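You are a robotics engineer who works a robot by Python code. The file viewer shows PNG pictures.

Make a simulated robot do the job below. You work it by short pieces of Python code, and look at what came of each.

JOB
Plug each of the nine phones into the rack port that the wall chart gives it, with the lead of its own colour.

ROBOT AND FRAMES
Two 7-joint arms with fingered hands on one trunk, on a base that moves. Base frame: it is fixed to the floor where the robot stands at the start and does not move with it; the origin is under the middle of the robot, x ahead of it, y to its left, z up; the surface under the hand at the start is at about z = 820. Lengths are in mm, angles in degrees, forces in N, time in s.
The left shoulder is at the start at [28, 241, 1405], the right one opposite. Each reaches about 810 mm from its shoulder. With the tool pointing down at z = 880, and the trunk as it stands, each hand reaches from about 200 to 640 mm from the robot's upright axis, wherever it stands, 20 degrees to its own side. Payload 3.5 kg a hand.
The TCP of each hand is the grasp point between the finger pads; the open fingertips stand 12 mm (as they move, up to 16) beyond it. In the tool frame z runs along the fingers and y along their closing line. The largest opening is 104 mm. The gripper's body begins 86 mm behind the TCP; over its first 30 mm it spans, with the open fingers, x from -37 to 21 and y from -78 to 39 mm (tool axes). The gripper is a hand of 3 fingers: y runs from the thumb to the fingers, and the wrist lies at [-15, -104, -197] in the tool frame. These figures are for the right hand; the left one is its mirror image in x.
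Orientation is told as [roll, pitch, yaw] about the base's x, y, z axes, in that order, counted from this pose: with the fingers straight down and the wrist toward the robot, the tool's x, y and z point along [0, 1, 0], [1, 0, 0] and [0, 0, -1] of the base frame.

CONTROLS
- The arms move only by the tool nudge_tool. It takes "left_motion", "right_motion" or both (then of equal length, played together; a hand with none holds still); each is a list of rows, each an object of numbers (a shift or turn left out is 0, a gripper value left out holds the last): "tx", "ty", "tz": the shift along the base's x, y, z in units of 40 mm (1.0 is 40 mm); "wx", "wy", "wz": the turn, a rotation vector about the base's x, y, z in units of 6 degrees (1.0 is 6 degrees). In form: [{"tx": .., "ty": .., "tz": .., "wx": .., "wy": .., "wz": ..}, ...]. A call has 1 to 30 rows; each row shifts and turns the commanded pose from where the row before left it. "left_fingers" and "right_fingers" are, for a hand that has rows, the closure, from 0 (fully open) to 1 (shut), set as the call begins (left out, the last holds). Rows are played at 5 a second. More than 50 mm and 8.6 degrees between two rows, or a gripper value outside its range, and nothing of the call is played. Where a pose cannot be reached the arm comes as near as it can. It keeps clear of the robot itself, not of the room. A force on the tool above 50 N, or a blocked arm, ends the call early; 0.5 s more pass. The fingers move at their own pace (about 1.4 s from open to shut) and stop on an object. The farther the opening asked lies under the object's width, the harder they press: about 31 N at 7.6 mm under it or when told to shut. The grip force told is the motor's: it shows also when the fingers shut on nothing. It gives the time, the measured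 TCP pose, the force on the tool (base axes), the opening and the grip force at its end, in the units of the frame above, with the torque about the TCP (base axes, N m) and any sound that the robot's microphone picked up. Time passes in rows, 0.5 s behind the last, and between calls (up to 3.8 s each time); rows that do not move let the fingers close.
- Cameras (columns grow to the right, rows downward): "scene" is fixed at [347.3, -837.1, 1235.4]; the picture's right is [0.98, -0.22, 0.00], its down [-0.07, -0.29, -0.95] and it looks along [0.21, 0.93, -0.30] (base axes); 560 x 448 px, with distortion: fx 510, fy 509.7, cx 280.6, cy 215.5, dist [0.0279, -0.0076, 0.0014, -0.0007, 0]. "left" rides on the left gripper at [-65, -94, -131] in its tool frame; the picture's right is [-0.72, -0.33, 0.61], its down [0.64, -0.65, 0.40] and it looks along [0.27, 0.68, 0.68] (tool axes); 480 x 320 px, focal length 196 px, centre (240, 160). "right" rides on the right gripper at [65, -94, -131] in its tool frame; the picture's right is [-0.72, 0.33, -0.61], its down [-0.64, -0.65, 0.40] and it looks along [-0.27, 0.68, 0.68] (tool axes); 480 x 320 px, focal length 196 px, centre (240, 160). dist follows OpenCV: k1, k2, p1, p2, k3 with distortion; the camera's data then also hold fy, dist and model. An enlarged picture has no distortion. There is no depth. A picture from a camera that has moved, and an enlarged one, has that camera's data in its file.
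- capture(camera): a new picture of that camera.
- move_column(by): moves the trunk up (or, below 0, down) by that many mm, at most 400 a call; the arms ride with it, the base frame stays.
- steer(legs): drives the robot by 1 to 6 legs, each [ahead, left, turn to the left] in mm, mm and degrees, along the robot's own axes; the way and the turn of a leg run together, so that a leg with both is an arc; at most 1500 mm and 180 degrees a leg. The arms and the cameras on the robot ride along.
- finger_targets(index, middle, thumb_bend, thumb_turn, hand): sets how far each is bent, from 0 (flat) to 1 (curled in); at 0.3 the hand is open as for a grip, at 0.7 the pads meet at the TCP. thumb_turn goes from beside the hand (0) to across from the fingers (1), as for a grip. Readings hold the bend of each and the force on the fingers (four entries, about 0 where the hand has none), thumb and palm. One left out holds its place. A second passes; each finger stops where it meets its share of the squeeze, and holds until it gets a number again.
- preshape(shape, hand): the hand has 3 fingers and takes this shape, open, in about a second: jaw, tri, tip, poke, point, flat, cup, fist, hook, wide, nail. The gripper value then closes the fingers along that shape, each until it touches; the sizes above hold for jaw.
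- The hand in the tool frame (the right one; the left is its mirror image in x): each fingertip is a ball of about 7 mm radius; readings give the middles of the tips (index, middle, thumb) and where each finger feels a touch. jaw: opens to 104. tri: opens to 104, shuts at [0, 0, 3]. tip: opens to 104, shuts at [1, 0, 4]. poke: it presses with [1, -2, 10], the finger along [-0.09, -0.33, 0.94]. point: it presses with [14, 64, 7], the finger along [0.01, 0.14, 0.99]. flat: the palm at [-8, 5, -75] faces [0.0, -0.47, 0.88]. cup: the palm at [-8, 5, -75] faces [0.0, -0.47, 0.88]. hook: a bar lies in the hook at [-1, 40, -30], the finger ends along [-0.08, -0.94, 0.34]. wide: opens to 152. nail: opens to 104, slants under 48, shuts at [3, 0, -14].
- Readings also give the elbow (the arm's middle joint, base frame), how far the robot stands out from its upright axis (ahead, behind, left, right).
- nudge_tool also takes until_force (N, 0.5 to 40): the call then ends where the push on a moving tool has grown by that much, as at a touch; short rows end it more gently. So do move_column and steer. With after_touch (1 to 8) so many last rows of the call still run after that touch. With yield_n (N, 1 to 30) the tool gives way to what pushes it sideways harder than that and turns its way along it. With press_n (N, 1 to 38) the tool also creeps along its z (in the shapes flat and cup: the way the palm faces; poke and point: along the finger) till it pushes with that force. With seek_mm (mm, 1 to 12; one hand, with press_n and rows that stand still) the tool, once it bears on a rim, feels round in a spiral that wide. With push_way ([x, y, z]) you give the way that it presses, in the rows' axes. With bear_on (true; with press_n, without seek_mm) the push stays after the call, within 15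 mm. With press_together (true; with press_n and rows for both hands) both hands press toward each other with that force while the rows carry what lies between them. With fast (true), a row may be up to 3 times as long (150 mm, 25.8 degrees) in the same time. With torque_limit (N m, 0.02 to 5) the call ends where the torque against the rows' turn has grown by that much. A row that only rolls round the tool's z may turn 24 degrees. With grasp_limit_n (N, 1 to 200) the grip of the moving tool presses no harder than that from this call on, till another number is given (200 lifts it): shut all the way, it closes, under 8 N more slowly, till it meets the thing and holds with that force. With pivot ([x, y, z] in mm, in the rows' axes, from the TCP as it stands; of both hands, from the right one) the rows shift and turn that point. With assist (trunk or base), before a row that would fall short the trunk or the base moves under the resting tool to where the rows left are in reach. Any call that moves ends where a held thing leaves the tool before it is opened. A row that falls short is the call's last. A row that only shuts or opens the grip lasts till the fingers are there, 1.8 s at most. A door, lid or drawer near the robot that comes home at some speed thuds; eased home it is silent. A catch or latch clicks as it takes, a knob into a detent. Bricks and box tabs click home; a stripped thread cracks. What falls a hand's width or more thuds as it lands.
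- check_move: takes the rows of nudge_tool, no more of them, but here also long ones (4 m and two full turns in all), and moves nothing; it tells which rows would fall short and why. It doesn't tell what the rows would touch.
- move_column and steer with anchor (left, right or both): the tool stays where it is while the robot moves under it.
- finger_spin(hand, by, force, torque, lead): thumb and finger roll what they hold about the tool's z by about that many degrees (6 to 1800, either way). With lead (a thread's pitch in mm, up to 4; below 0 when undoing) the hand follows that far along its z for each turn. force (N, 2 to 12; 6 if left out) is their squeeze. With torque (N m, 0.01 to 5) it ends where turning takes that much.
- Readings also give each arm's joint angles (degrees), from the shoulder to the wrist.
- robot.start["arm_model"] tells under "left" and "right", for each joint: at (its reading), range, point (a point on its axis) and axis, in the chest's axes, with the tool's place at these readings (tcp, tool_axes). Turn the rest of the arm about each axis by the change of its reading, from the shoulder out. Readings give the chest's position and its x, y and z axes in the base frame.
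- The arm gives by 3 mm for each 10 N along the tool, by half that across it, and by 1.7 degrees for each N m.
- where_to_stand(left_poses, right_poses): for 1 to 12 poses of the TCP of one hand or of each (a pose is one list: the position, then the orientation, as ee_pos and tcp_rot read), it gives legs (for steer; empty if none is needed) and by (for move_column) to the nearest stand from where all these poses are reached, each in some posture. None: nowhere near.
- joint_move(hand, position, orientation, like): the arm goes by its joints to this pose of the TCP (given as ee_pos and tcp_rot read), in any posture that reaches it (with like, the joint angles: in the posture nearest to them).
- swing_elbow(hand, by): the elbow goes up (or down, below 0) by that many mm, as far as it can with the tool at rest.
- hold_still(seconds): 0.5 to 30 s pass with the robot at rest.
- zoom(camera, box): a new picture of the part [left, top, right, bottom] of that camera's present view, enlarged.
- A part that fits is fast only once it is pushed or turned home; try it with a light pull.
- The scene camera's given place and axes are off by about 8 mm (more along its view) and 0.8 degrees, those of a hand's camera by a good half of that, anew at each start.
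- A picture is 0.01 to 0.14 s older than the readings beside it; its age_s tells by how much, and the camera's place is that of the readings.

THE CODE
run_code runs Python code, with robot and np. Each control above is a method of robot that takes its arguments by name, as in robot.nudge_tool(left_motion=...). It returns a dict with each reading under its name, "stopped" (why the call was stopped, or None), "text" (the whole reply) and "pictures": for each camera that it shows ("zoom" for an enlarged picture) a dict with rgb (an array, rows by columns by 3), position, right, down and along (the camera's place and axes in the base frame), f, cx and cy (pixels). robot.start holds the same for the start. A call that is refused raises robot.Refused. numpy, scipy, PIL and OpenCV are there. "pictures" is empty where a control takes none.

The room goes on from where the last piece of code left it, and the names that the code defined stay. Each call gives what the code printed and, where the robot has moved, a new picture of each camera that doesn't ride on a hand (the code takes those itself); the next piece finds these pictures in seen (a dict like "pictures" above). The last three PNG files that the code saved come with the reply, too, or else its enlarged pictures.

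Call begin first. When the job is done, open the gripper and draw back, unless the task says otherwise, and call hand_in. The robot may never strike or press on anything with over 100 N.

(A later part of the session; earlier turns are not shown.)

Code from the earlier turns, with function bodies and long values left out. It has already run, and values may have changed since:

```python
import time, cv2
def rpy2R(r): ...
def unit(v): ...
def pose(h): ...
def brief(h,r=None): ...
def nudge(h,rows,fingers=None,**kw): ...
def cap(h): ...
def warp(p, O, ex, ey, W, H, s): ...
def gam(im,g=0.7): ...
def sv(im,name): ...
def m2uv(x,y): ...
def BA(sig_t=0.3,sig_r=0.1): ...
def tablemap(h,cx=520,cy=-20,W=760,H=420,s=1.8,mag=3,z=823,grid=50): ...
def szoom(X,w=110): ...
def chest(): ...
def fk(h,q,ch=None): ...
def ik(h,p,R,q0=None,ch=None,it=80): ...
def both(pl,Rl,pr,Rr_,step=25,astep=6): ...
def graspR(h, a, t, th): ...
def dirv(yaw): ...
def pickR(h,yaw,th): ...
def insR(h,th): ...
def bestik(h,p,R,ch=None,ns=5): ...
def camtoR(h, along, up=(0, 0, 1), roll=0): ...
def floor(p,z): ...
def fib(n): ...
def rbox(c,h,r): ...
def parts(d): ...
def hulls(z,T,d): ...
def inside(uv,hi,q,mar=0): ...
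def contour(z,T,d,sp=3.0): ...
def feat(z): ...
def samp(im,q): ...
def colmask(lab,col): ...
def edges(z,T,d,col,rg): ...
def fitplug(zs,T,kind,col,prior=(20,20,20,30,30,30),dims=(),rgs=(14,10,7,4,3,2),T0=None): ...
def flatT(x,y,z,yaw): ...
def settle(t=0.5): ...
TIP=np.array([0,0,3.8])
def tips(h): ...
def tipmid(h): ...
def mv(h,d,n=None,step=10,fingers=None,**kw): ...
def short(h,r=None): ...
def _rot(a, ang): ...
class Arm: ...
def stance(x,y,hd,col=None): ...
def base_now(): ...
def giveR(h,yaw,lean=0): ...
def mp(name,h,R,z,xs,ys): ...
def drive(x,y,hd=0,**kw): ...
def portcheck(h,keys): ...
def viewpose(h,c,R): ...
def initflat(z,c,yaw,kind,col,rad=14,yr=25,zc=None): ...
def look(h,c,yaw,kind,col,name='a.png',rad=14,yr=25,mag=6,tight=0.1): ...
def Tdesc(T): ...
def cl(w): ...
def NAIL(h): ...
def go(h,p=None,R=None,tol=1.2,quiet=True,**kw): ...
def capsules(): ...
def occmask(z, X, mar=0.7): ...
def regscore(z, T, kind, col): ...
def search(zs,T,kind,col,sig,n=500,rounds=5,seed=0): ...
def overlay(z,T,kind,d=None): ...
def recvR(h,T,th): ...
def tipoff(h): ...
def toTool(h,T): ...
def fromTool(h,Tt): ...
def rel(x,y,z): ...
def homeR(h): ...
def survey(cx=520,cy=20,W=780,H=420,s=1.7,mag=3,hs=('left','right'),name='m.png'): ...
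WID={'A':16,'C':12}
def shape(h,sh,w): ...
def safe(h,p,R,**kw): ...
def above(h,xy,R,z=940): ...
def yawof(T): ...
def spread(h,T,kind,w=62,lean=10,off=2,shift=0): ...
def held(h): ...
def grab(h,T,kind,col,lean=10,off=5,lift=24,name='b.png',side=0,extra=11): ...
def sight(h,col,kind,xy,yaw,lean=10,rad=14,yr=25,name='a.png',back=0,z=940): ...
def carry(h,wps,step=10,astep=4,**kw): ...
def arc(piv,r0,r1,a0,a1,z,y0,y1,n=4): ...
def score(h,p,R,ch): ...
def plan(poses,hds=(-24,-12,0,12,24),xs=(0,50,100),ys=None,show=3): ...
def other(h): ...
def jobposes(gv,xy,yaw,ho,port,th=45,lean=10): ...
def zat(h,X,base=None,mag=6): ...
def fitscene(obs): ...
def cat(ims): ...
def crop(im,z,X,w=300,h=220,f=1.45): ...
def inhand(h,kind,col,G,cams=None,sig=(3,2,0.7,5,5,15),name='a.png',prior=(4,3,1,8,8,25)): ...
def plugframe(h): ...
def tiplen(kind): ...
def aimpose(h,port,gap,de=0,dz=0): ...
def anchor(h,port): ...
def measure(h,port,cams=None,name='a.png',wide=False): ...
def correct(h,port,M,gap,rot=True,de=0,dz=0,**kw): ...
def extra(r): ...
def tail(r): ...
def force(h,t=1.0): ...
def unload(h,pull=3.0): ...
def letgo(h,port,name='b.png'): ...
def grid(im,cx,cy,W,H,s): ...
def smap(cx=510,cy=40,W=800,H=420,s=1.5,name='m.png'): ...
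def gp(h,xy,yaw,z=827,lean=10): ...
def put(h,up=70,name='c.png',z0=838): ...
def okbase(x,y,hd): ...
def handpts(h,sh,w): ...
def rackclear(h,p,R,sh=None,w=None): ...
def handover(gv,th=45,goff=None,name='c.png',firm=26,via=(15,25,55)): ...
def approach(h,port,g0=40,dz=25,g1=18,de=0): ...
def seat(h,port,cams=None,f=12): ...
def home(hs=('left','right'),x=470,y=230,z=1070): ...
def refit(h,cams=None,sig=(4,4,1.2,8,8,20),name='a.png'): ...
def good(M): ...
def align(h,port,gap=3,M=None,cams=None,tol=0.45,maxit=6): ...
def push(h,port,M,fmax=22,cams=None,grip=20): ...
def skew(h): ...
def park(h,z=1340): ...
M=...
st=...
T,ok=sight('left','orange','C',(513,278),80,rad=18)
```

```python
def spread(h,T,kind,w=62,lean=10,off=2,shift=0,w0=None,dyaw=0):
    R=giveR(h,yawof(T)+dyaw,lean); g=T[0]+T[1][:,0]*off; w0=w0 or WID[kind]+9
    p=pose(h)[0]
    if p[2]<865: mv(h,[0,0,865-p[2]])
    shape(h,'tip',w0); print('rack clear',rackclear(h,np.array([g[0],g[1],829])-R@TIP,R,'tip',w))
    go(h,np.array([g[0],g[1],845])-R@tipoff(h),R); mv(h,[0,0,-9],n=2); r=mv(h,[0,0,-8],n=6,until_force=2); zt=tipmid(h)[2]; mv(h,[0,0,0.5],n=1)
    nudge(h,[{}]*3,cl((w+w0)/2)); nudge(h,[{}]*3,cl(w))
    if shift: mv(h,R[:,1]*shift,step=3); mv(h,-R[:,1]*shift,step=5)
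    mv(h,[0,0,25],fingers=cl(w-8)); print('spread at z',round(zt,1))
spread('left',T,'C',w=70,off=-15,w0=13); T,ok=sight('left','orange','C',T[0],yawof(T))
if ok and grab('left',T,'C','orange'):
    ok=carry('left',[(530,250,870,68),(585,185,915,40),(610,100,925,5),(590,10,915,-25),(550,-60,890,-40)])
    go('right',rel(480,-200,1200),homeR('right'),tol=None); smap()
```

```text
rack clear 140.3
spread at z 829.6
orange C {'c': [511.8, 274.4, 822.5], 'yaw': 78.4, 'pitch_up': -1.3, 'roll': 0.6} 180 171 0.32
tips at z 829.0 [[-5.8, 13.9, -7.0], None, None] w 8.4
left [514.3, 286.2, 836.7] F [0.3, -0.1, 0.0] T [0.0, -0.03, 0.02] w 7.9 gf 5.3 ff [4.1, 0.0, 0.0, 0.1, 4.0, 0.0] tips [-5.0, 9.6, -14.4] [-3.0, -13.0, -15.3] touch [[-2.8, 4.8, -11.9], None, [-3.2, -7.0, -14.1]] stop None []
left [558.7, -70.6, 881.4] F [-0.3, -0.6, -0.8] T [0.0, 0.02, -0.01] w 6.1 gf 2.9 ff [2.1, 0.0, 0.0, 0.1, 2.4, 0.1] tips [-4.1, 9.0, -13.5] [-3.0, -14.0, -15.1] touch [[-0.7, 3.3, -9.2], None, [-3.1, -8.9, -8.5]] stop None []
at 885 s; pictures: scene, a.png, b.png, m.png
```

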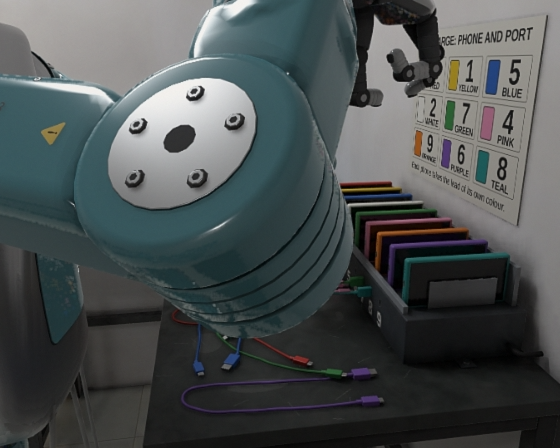

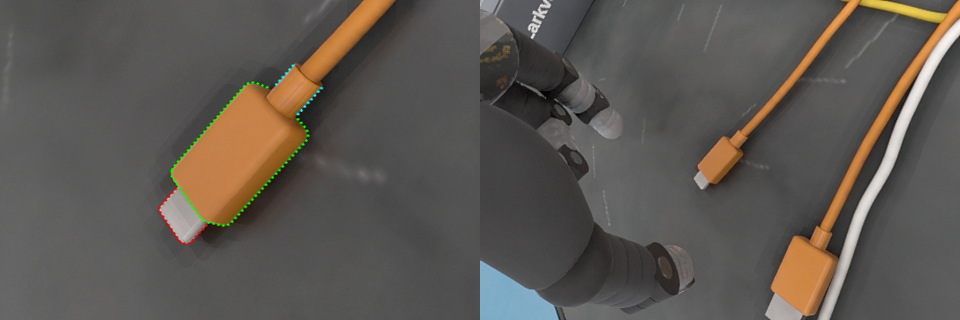

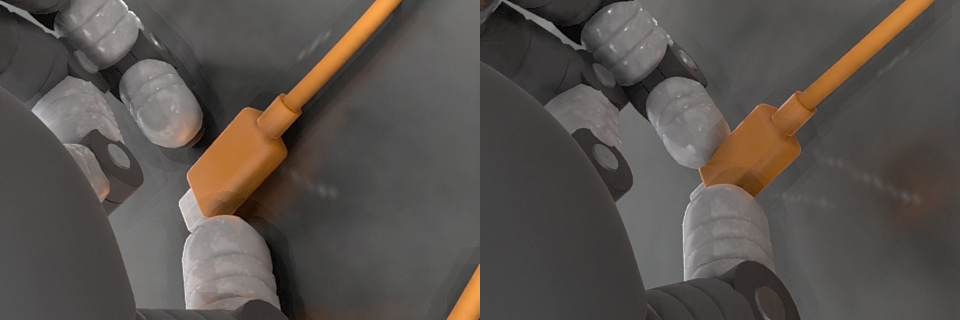

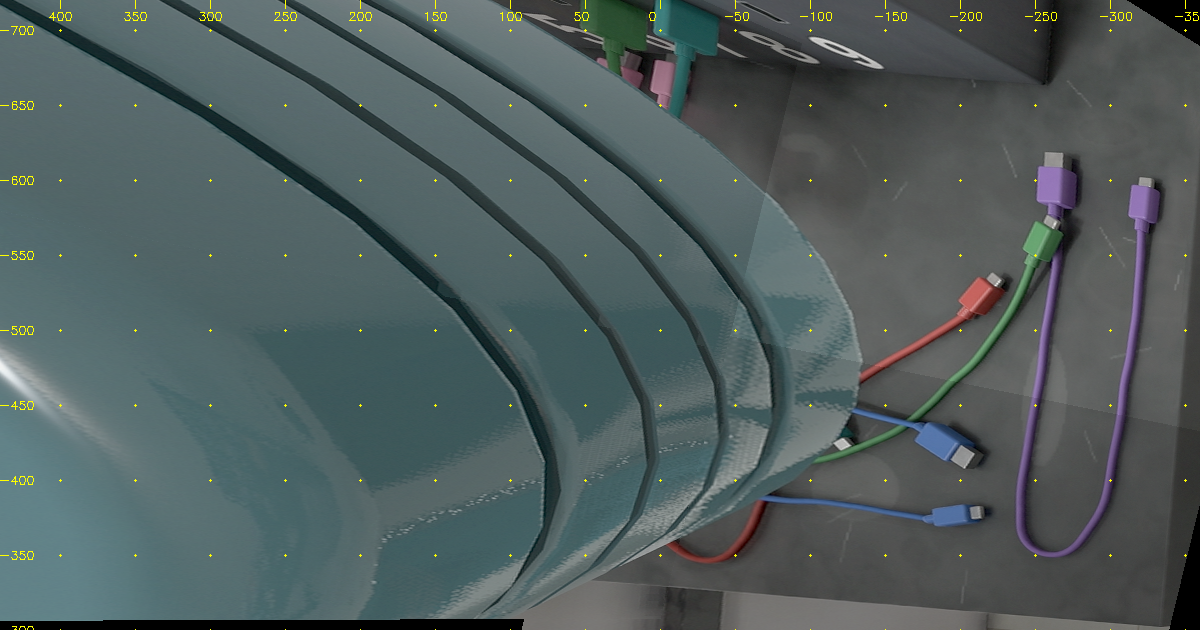

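```python
a=cap('left')['rgb']
ok=carry('left',[(535,-95,868,-45),(528,-120,846,-48)])
put('left',up=70); sv(gam(a),'a.png')
go('left',[470,-20,1020],rpy2R([0,10,-15]),tol=None)
survey(cx=520,cy=-60,W=440,H=340,s=2.2,hs=('left',),mag=3,name='m.png')
```

```text
left [531.7, -129.1, 835.7] F [0.0, 0.2, 0.2] T [-0.01, 0.02, 0.02] w 6.1 gf 3.1 ff [2.2, 0.0, 0.1, 0.0, 2.6, 0.1] tips [-4.1, 9.0, -13.5] [-3.0, -14.0, -15.1] touch [[-0.5, 3.9, -9.1], None, [-3.1, -9.1, -6.9]] stop None []
put at [ 530.3 -122.8  832.6]
at 898 s; pictures: scene, c.png, a.png, m.png
```

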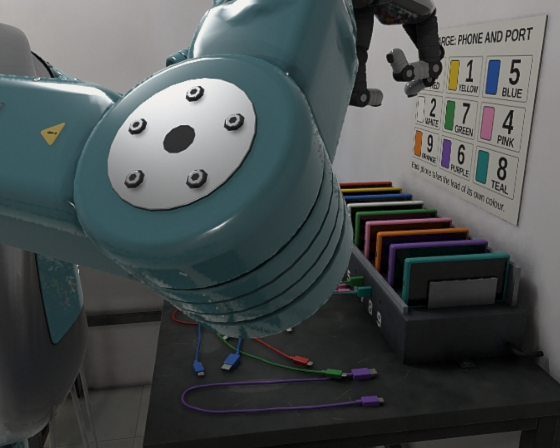

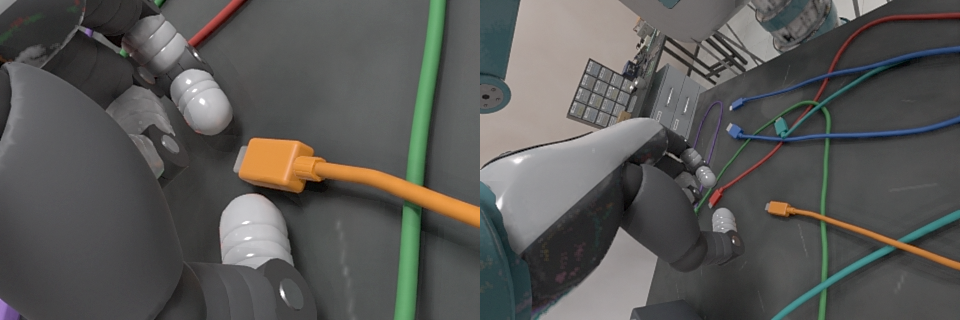

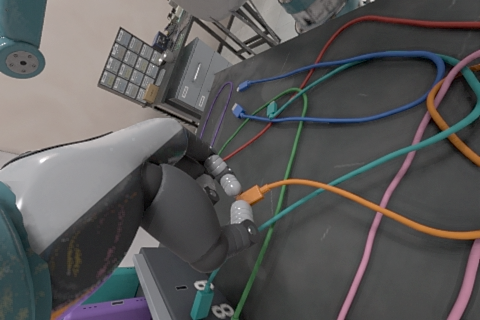

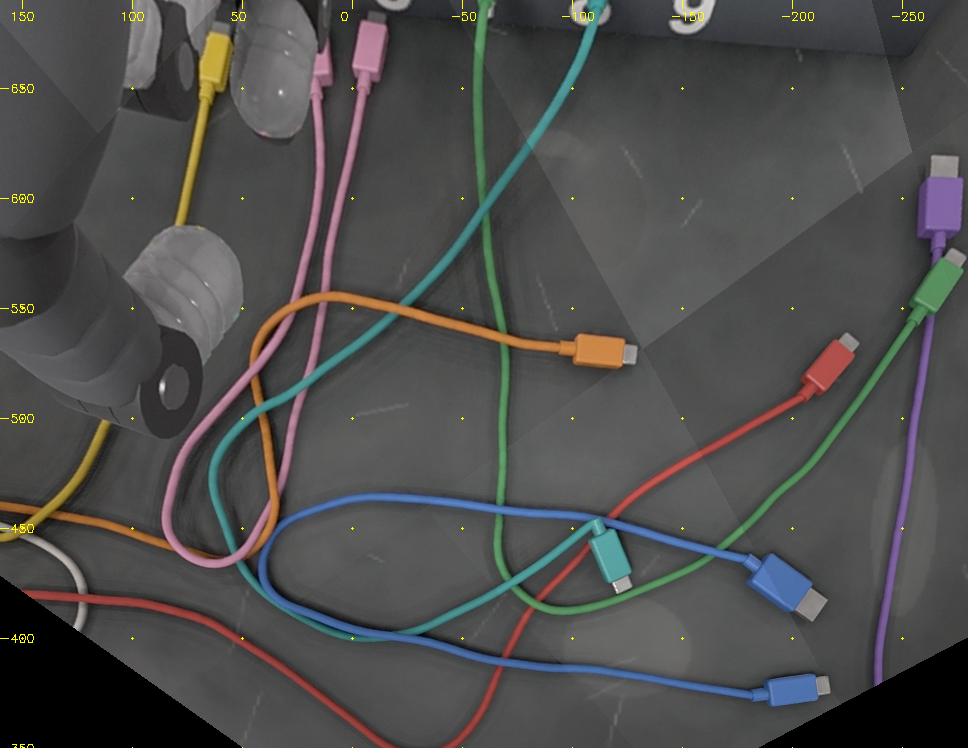

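```python
T,ok=sight('left','orange','A',(452,285),90,rad=20,yr=30)
```

```text
orange A {'c': [452.1, 287.7, 823.0], 'yaw': 99.2, 'pitch_up': -0.2, 'roll': 1.4} 216 181 0.38
at 902 s; pictures: scene, a.png
```

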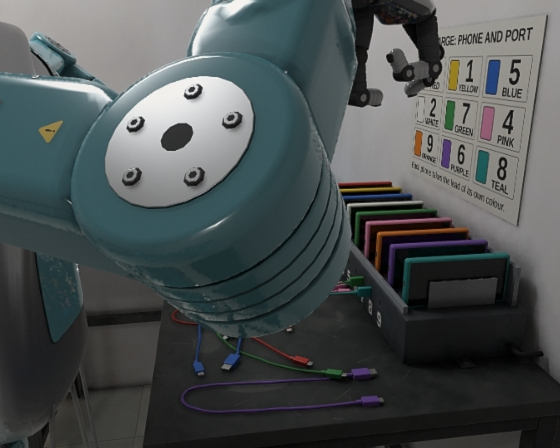

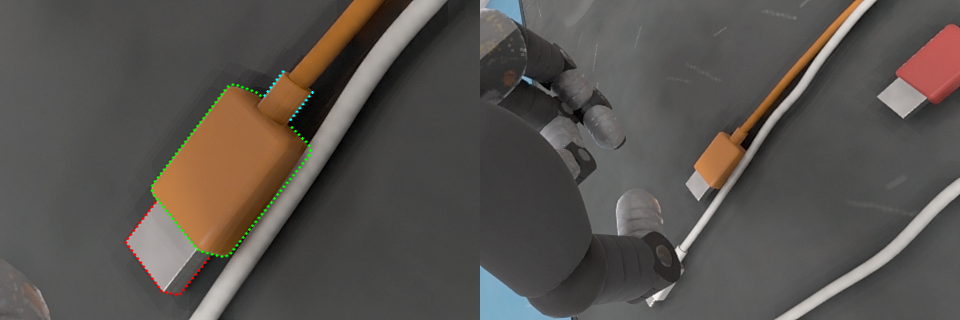

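```python
def slide(h,T,kind,d,lean=10,off=0,w0=None,dyaw=0,lift=0.7,side=0):
    R=giveR(h,yawof(T)+dyaw,lean); g=T[0]+T[1][:,0]*off+R[:,1]*side; w0=w0 or WID[kind]+9
    p=pose(h)[0]
    if p[2]<865: mv(h,[0,0,865-p[2]])
    shape(h,'tip',w0); print('rack clear',rackclear(h,np.array([g[0],g[1],829])-R@TIP,R,'tip',w0))
    go(h,np.array([g[0],g[1],848])-R@tipoff(h),R); mv(h,[0,0,-8],n=2); r=mv(h,[0,0,-12],n=9,until_force=2); zt=tipmid(h)[2]; mv(h,[0,0,lift],n=1)
    d=np.array([d[0],d[1],0.]); r=mv(h,d,step=3,until_force=4); z=zat(h,tipmid(h),mag=4); sv(gam(z['rgb']),'c.png'); mv(h,-unit(d)*3,n=1); mv(h,[0,0,28]); print('slide at z',round(zt,1),r['stopped'])
slide('left',T,'A',(42,0),w0=24,lift=1.5)
T,ok=sight('left','orange','A',T[0]+[30,0,0],85,rad=20,yr=30)
```

```text
rack clear 206.4
slide at z 828.8 None
orange A {'c': [489.3, 284.6, 823.0], 'yaw': 77.1, 'pitch_up': -0.5, 'roll': 0.8} 213 199 0.22
at 918 s; pictures: scene, c.png, a.png
```

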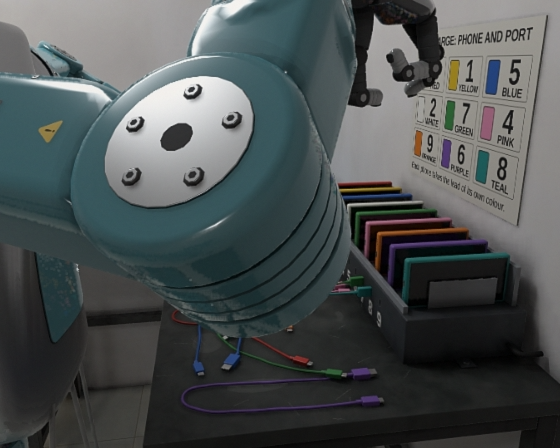

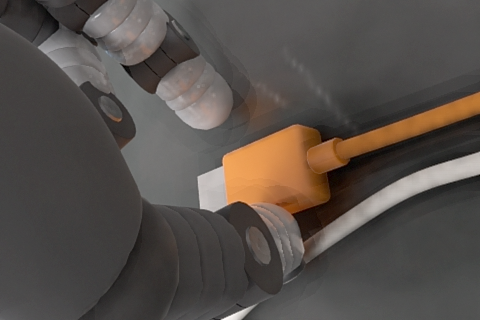

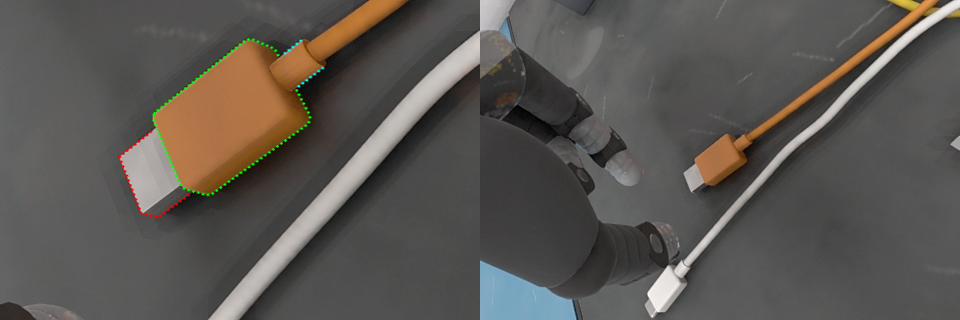

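```python
import inspect
print(Tdesc(T)); brief('left'); brief('right'); print(base_now())
sv(np.hstack([gam(zat('left',T[0],mag=3)['rgb']),gam(cap('left')['rgb'])]),'a.png')
```

```text
{'c': [489.3, 284.6, 823.0], 'yaw': 77.1, 'pitch_up': -0.5, 'roll': 0.8}
left pos [474.3, 309.2, 869.8] rot [10.2, 0.2, -5.1] F [0.3, -0.3, 0.5] w 23.7 gf 0.0 J [43.7, 97.8, -70.0, 113.7, 43.5, -27.5, 40.8] stop None
right pos [561.8, -394.1, 1198.0] rot [0.1, -10.1, 15.3] F [-0.3, 0.6, -0.7] w 29.1 gf 0.1 J [86.2, 45.9, -37.8, 121.1, 66.9, -101.9, 43.5] stop None
[  81.5   -194.63     0.175]
at 918 s; pictures: a.png
```

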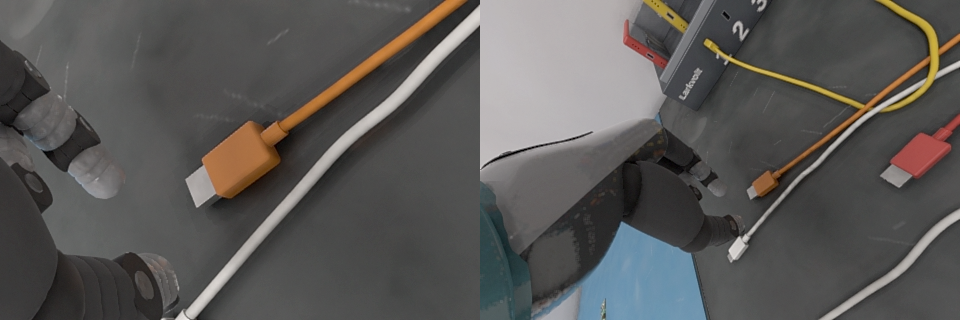

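```python
spread('left',T,'A',w=72)
T,ok=sight('left','orange','A',T[0][:2],yawof(T)); print(ok)
```

```text
rack clear 157.7
spread at z 832.6
orange A {'c': [490.2, 285.4, 823.0], 'yaw': 77.0, 'pitch_up': -0.7, 'roll': 1.1} 224 211 0.3
True
at 928 s; pictures: scene, a.png
```

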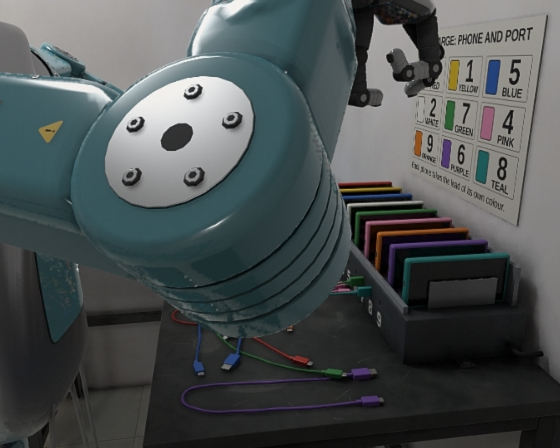

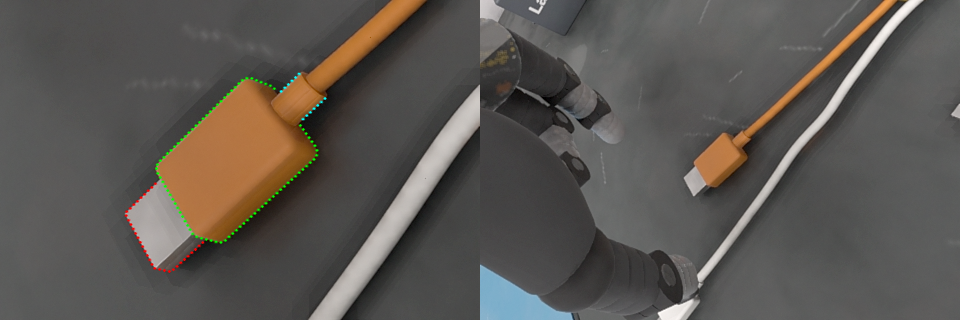

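```python
def topv(h,c,W=160,H=120,s=5,mag=3,name='a.png',z=821):
    zz=zat(h,np.array([c[0],c[1],z]),mag=mag); im,m=warp(zz,[c[0],c[1],z],[0,-1,0],[-1,0,0],W,H,s); im=gam(im).copy()
    for y in range(int(np.ceil((c[1]-W/2)/10))*10,int(c[1]+W/2),10):
        u=int((c[1]+W/2-y)*s)
        if y%20==0: cv2.putText(im,str(y),(u-12,12),0,0.4,(255,255,0))
        for x in range(int(np.ceil((c[0]-H/2)/10))*10,int(c[0]+H/2),10): cv2.circle(im,(u,int((c[0]+H/2-x)*s)),1,(255,255,0),-1)
    for x in range(int(np.ceil((c[0]-H/2)/20))*20,int(c[0]+H/2),20): cv2.putText(im,str(x),(2,int((c[0]+H/2-x)*s)+4),0,0.4,(255,255,0))
    if name: sv(im,name)
    return im
topv('left',T[0][:2]+[-10,0],mag=2); print(tips('left'),WID)
```

```text
(array([ 0. , 38.4,  3.5]), array([  0.3, -39.8,   3.1])) {'A': 16, 'C': 12}
at 928 s; pictures: a.png
```

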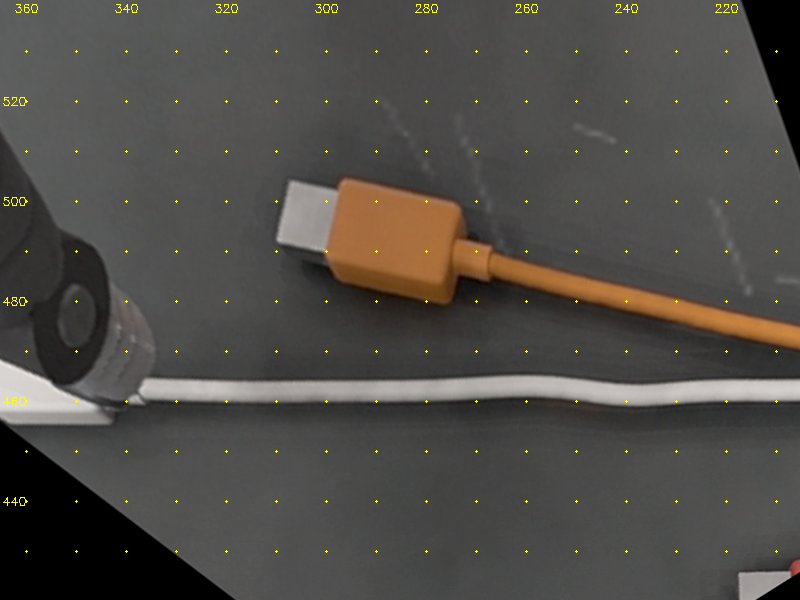

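```python
print(grab('left',T,'A','orange',off=5.5,side=1.5,extra=10))
```

```text
tips at z 827.5 [[-6.3, 16.0, -7.8], None, None] w 11.6
left [494.5, 294.5, 837.3] F [-0.5, 0.7, -0.2] T [-0.03, -0.01, -0.01] w 11.1 gf 2.9 ff [3.7, 0.0, 0.0, 0.1, 3.8, 0.1] tips [-2.8, 11.7, -12.6] [-2.4, -14.9, -15.9] touch [[-2.8, 6.7, -13.3], None, [-2.2, -9.0, -13.5]] stop None []
True
at 938 s; pictures: scene, b.png
```

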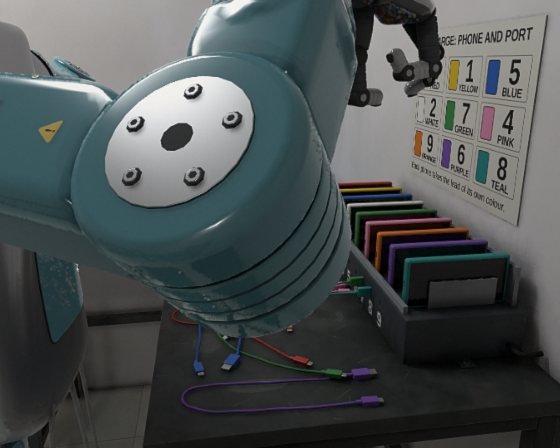

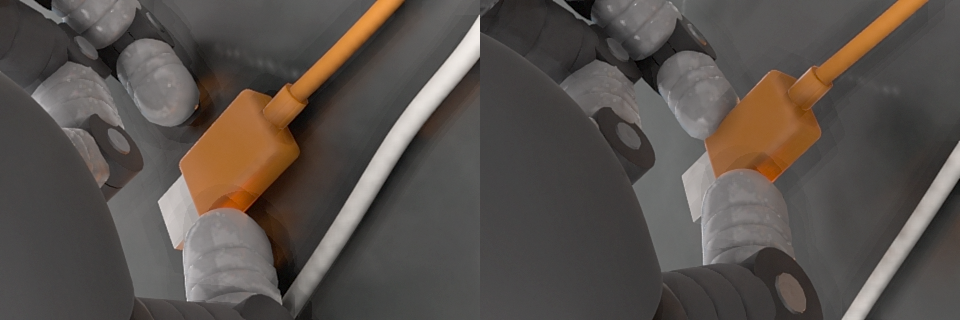

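```python
home(hs=('right',)); park('right'); smap(); survey(hs=('right',),name='b.png'); print(held('left'))
```

```text
elbow [377.6, -626.6, 1214.4]
True
at 941 s; pictures: scene, m.png, b.png
```

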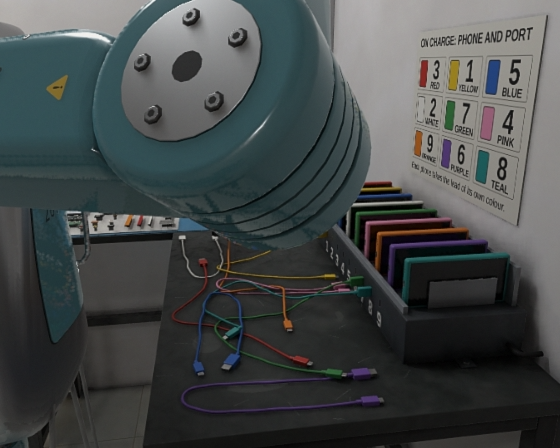

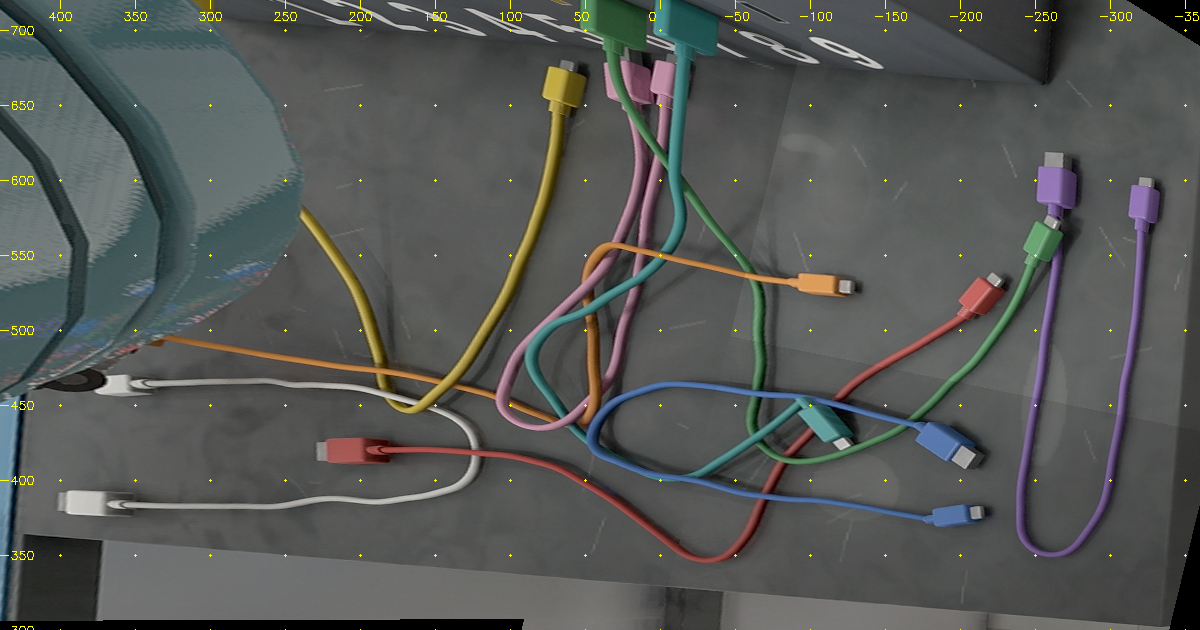

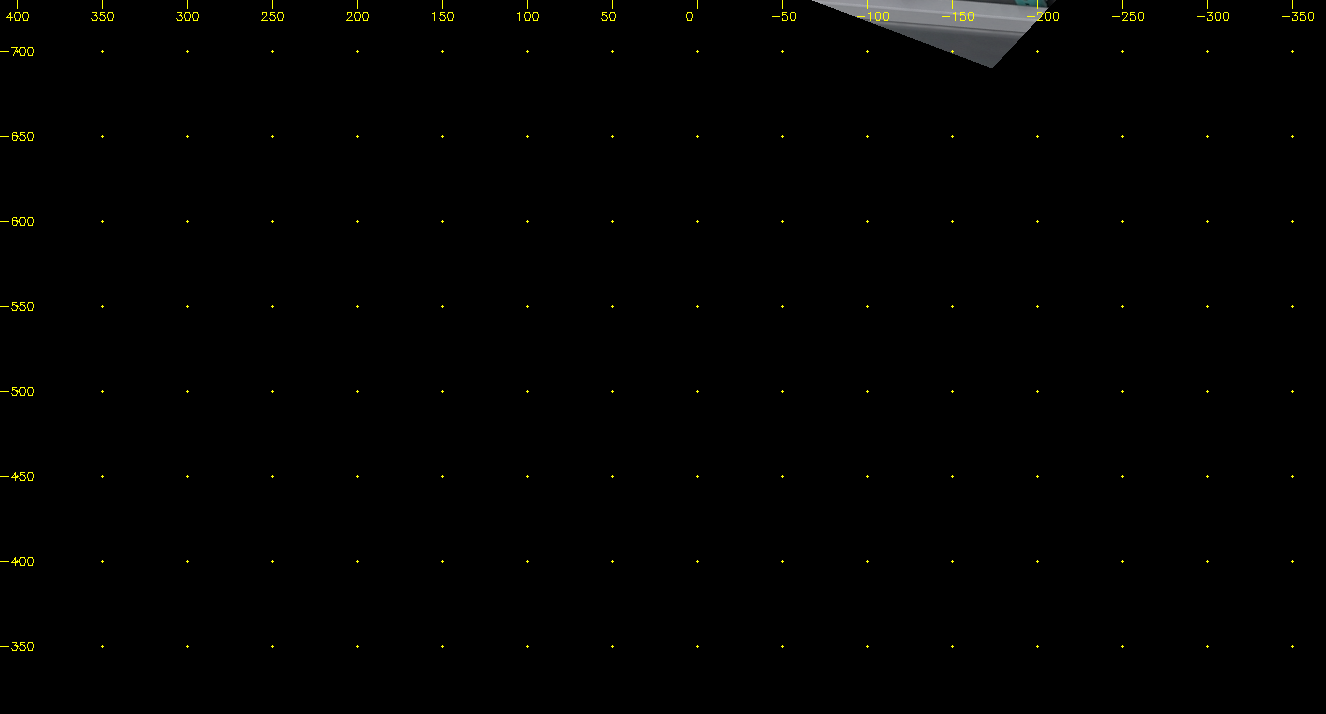

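```python
wps=[(495,275,865,72)]+arc((462,145),128,118,72,25,878,70,25,n=4)+[(575,150,868,8),(578,138,850,0)]
ok=carry('left',wps); print(ok); sv(np.hstack([gam(zat('left',tipmid('left'),mag=3)['rgb']),gam(cap('left')['rgb'])]),'a.png')
```

```text
left [590.3, 138.7, 839.3] F [1.0, 0.4, 0.3] T [-0.01, -0.01, -0.04] w 11.1 gf 3.1 ff [3.8, 0.0, 0.1, 0.0, 3.7, 0.1] tips [-2.8, 11.7, -12.6] [-2.4, -14.9, -15.9] touch [[-2.9, 7.1, -13.6], None, [-2.7, -8.3, -13.6]] stop None []
True
at 947 s; pictures: scene, a.png
```

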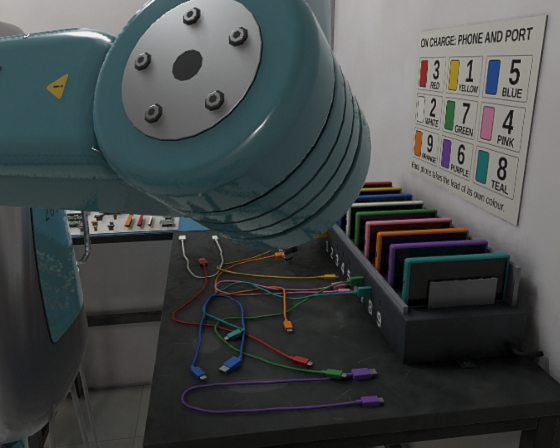

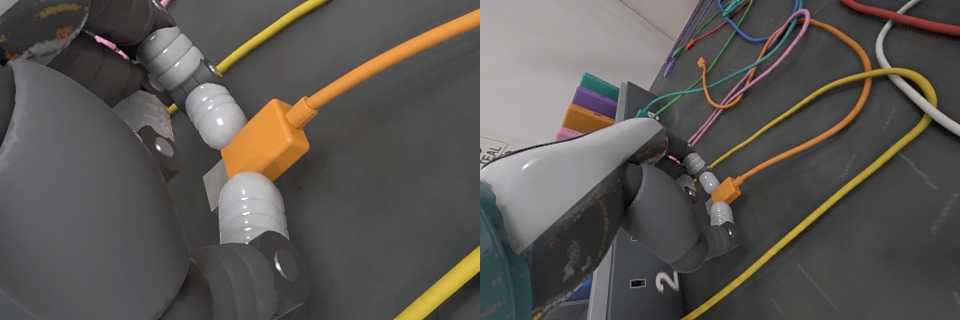

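```python
carry('left',[(582,136,846,0)]); put('left',up=60); home()
st=plan(jobposes('right',(660,60),-7,(600,170,-5),'Cyellow'),hds=(0,12,24)); smap()
```

```text
left [591.8, 133.4, 837.2] F [0.5, 0.5, 0.4] T [0.0, 0.0, -0.02] w 11.1 gf 3.3 ff [3.6, 0.0, 0.0, 0.1, 3.7, 0.0] tips [-2.8, 11.7, -12.6] [-2.4, -14.9, -15.9] touch [[-2.8, 6.8, -13.1], None, [-3.6, -8.5, -13.6]] stop None []
put at [585.9 134.1 827.7]
(np.float64(22.9), 100, -125, 24, [45.0, 30.0, 63.0, 61.0, 32.0, 27.0])
(np.float64(22.1), 50, -25, 12, [36.0, 27.0, 53.0, 47.0, 26.0, 26.0])
(np.float64(20.5), 50, 0, 12, [40.0, 32.0, 52.0, 45.0, 24.0, 26.0])
at 960 s; pictures: scene, c.png, m.png
```

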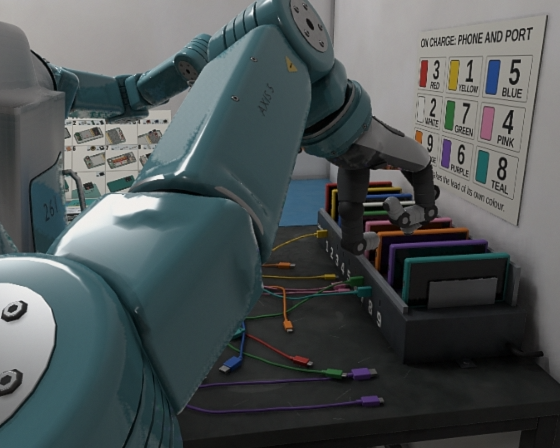

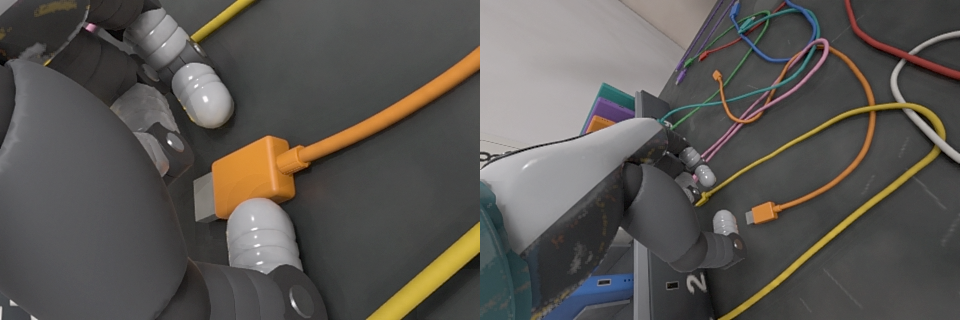

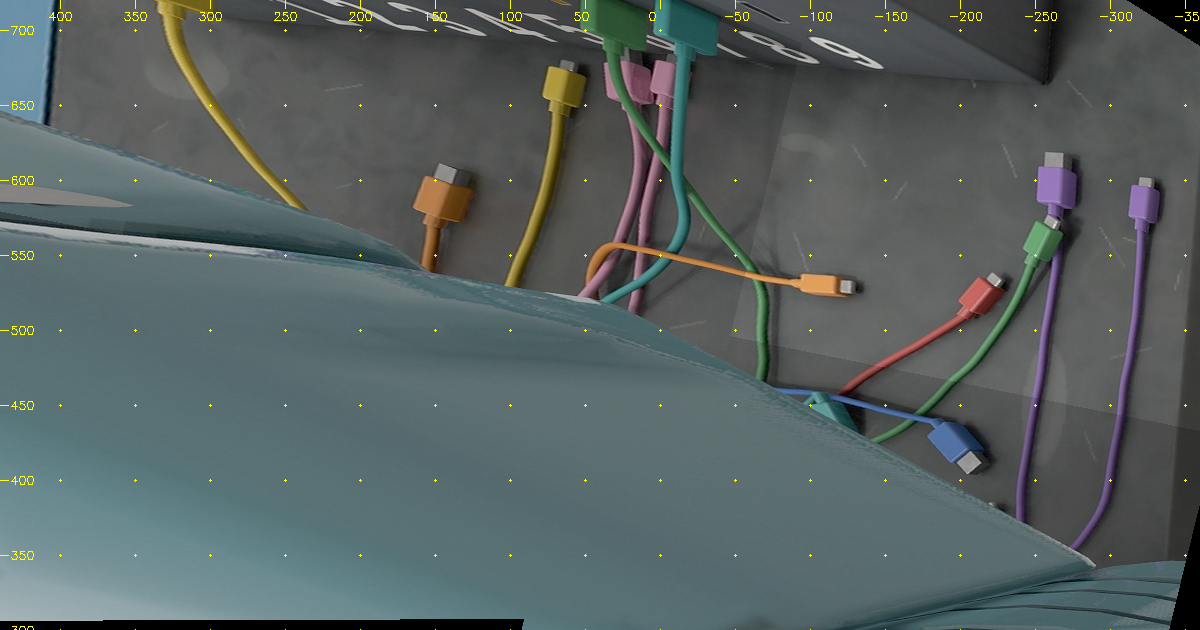

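```python
drive(50,-25,12)
for ln in (10,15,20):
    h,p,R=gp('right',(660,58),-7,lean=ln); print(ln,rackclear('right',p,R,'nail',23),rackclear('right',p,R,'tip',60))
T,ok=sight('right','yellow','C',(660,59),-7,back=25,z=990); print(ok)
```

```text
base [ 50.684 -32.894  12.356] [51.6, -34.3, 12.1] [528.0, 240.0, 580.0, 566.0]
10 -5.8 -5.8
15 1.1 1.1
20 3.0 3.0
yellow C {'c': [660.8, 60.3, 822.5], 'yaw': -11.9, 'pitch_up': -1.0, 'roll': -0.5} 173 169 0.23
True
at 967 s; pictures: scene, a.png
```

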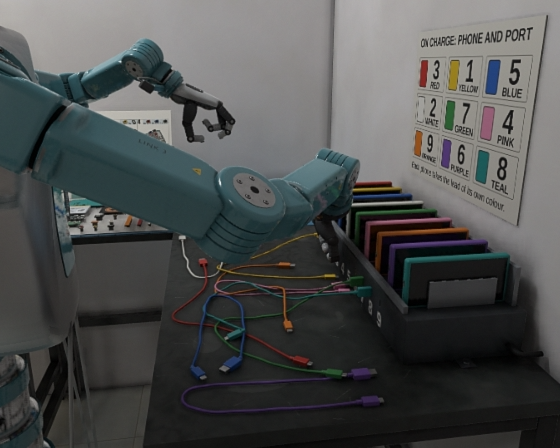

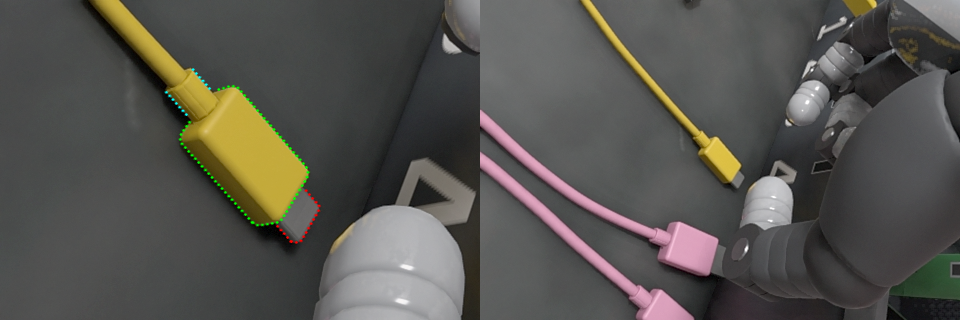

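```python
def pullback(h,T,kind,col,to,lean=20,off=-3,side=0,extra=11,lift=10):
    R=giveR(h,yawof(T),lean); g=T[0]+T[1][:,0]*off; print('clear',rackclear(h,np.array([g[0],g[1],827])-R@NAIL(h),R,'nail',WID[kind]+extra))
    if not grab(h,T,kind,col,lean=lean,off=off,lift=lift,side=side,extra=extra): return False
    ok=carry(h,[(x,y,833,yw) for x,y,yw in to],step=6)
    put(h,up=30,z0=836); return ok
print(pullback('right',T,'C','yellow',[(620,72,-12)]))
T,ok=sight('right','yellow','C',(620,72),-12,back=5); print(ok)
```

```text
clear 7.7
tips at z 831.6 [None, None, [2.4, -38.7, -10.5]] w 6.7
right [664.6, 57.8, 826.5] F [0.9, 0.0, -0.1] T [-0.01, 0.0, 0.0] w 6.8 gf 2.9 ff [2.7, 0.1, 0.0, 0.1, 2.8, 0.1] tips [3.2, 9.0, -12.2] [1.8, -13.7, -15.6] touch [[0.9, 3.8, -9.4], None, [0.6, -7.6, -7.9]] stop None []
right [624.1, 74.5, 824.2] F [0.5, 0.4, 0.0] T [0.03, -0.02, 0.02] w 5.6 gf 3.4 ff [2.8, 0.0, 0.0, 0.1, 3.1, 0.1] tips [3.7, 7.9, -13.6] [1.8, -13.7, -15.6] touch [[0.3, 3.2, -10.7], None, [2.6, -8.3, -7.0]] stop None []
put at [616.1  74.9 833.1]
True
yellow C {'c': [626.4, 72.2, 822.5], 'yaw': -0.9, 'pitch_up': -0.6, 'roll': 0.2} 171 170 0.11
True
at 983 s; pictures: scene, b.png, c.png, a.png
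```

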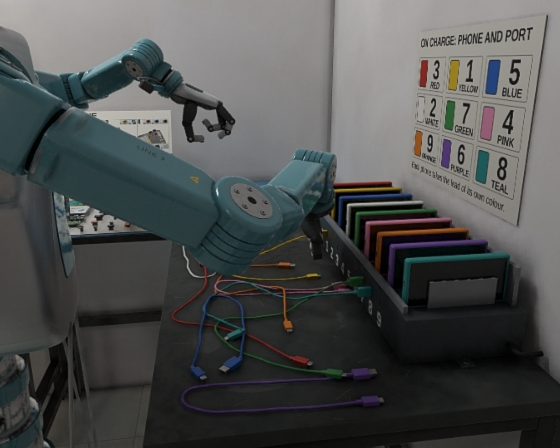

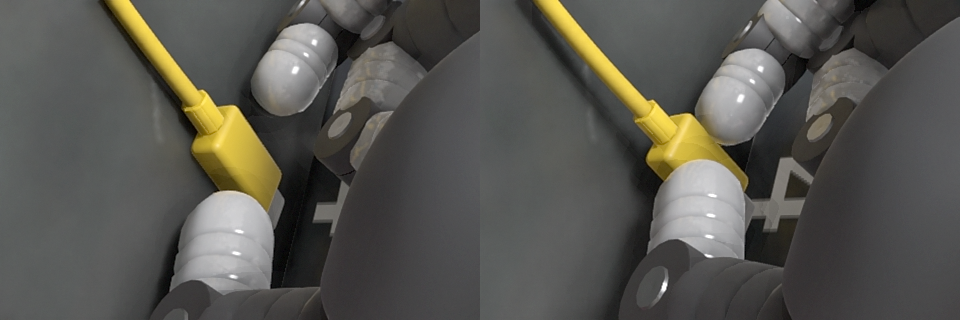

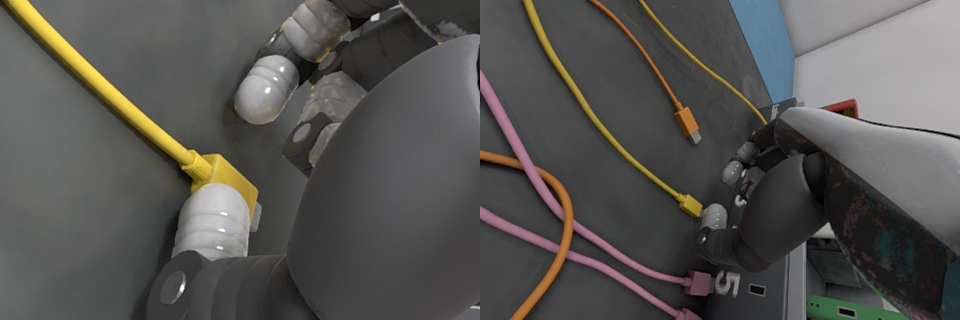

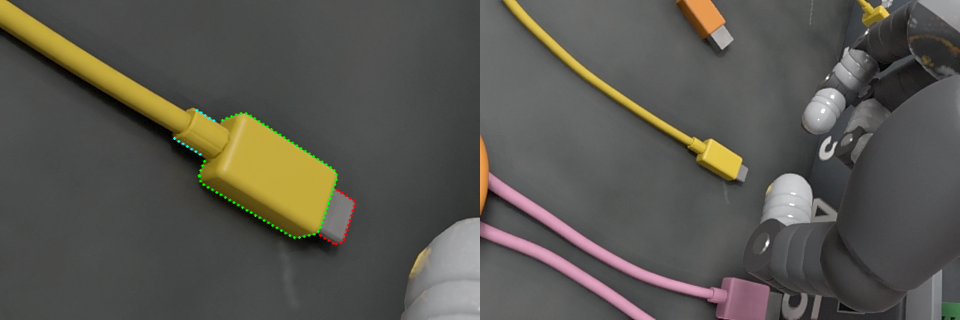

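```python
if grab('right',T,'C','yellow',off=5):
    ok=carry('right',[(622,76,870,-1),(612,110,905,0),(608,150,918,0),(606,178,918,-4)]); print(ok)
    sv(np.hstack([gam(zat('right',tipmid('right'),mag=4)['rgb']),gam(cap('right')['rgb'])]),'a.png')
```

```text
tips at z 828.4 [[6.2, 14.3, -6.9], None, None] w 8.4
right [635.6, 73.6, 836.6] F [0.1, 0.5, -0.5] T [0.0, -0.01, -0.02] w 7.9 gf 3.1 ff [3.1, 0.0, 0.1, 0.0, 3.1, 0.1] tips [3.6, 10.6, -13.7] [2.8, -12.7, -15.0] touch [[3.1, 5.6, -11.5], None, [3.3, -7.2, -13.6]] stop None []
right [616.4, 176.7, 907.4] F [-0.3, -1.3, -0.7] T [0.0, 0.01, 0.0] w 7.6 gf 3.2 ff [3.0, 0.0, 0.0, 0.0, 3.0, 0.0] tips [3.6, 10.6, -13.7] [2.8, -12.7, -15.0] touch [[2.8, 4.9, -12.0], None, [3.5, -7.7, -14.4]] stop None []
True
at 995 s; pictures: scene, b.png, a.png
```

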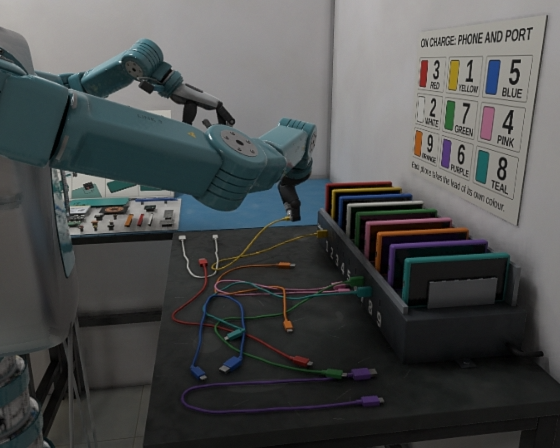

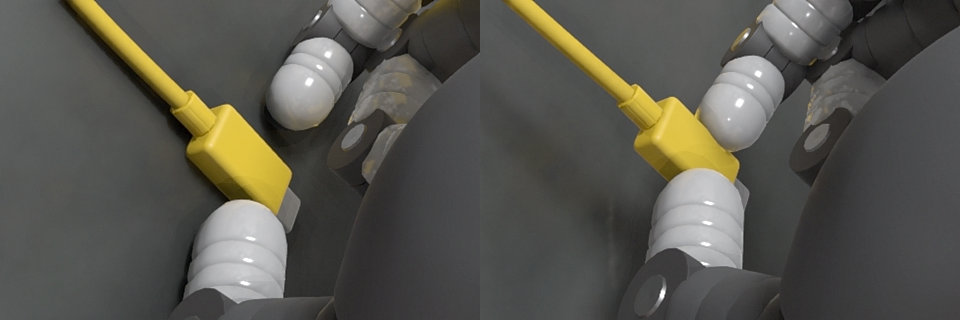

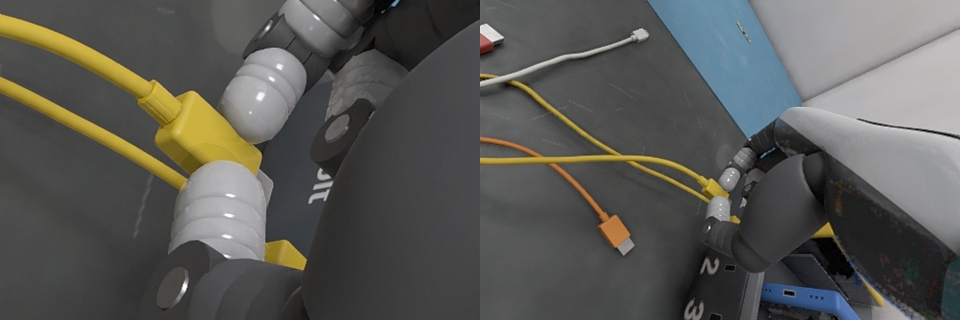

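```python
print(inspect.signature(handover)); handover('right'); print(held('left'),skew('left'))
```

```text
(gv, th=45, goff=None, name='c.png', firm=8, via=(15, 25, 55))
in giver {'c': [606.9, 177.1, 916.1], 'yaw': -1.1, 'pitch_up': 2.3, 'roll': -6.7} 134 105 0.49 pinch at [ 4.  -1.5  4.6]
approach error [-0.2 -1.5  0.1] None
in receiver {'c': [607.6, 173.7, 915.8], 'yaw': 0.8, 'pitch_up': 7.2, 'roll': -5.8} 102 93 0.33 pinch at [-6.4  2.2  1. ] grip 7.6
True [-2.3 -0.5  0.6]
at 1017 s; pictures: scene, c.png
```

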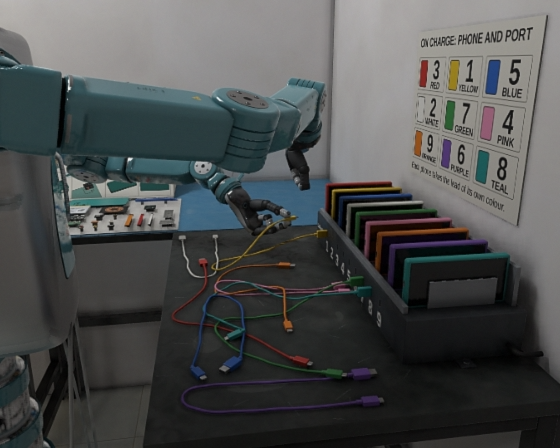

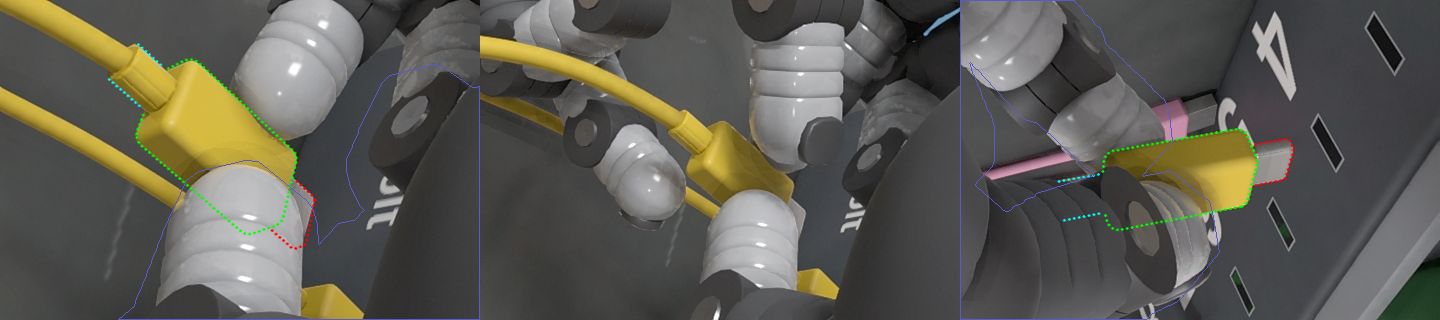

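```python
park('right'); approach('left','Cyellow',g0=45,dz=10,g1=22); M,ok=align('left','Cyellow'); print(ok)
```

```text
elbow [404.1, -432.3, 1251.0]
clear 8.5 [68.9, 10.0, -74.2, 76.4, 6.7, -96.9, 150.6] True
{'gap': 20.4, 'right': -0.9, 'up': 0.5, 'yaw': 2.1, 'pitch': 1.1, 'roll': -0.8} 126 106 0.24 pinch [-4.7  3.9 -0.3] [([-1.9, -1.5, -1.8], ['Cyellow', 'Cblue', 'Cred'])]
{'gap': 5.7, 'right': -1.1, 'up': 0.9, 'yaw': -0.1, 'pitch': 0.8, 'roll': 0.9} 133 122 0.32 pinch [-5.1  4.5 -1.7] [([-1.8, -2.5, -1.5], ['Cyellow', 'Cblue', 'Cred'])]
{'gap': 3.2, 'right': 0.2, 'up': 0.0, 'yaw': 0.3, 'pitch': 0.2, 'roll': 0.7} 134 120 0.2 pinch [-5.   2.3 -0.7] [([-0.7, -1.9, -0.4], ['Cyellow', 'Cblue', 'Cred'])]
True
at 1028 s; pictures: scene, a.png
```

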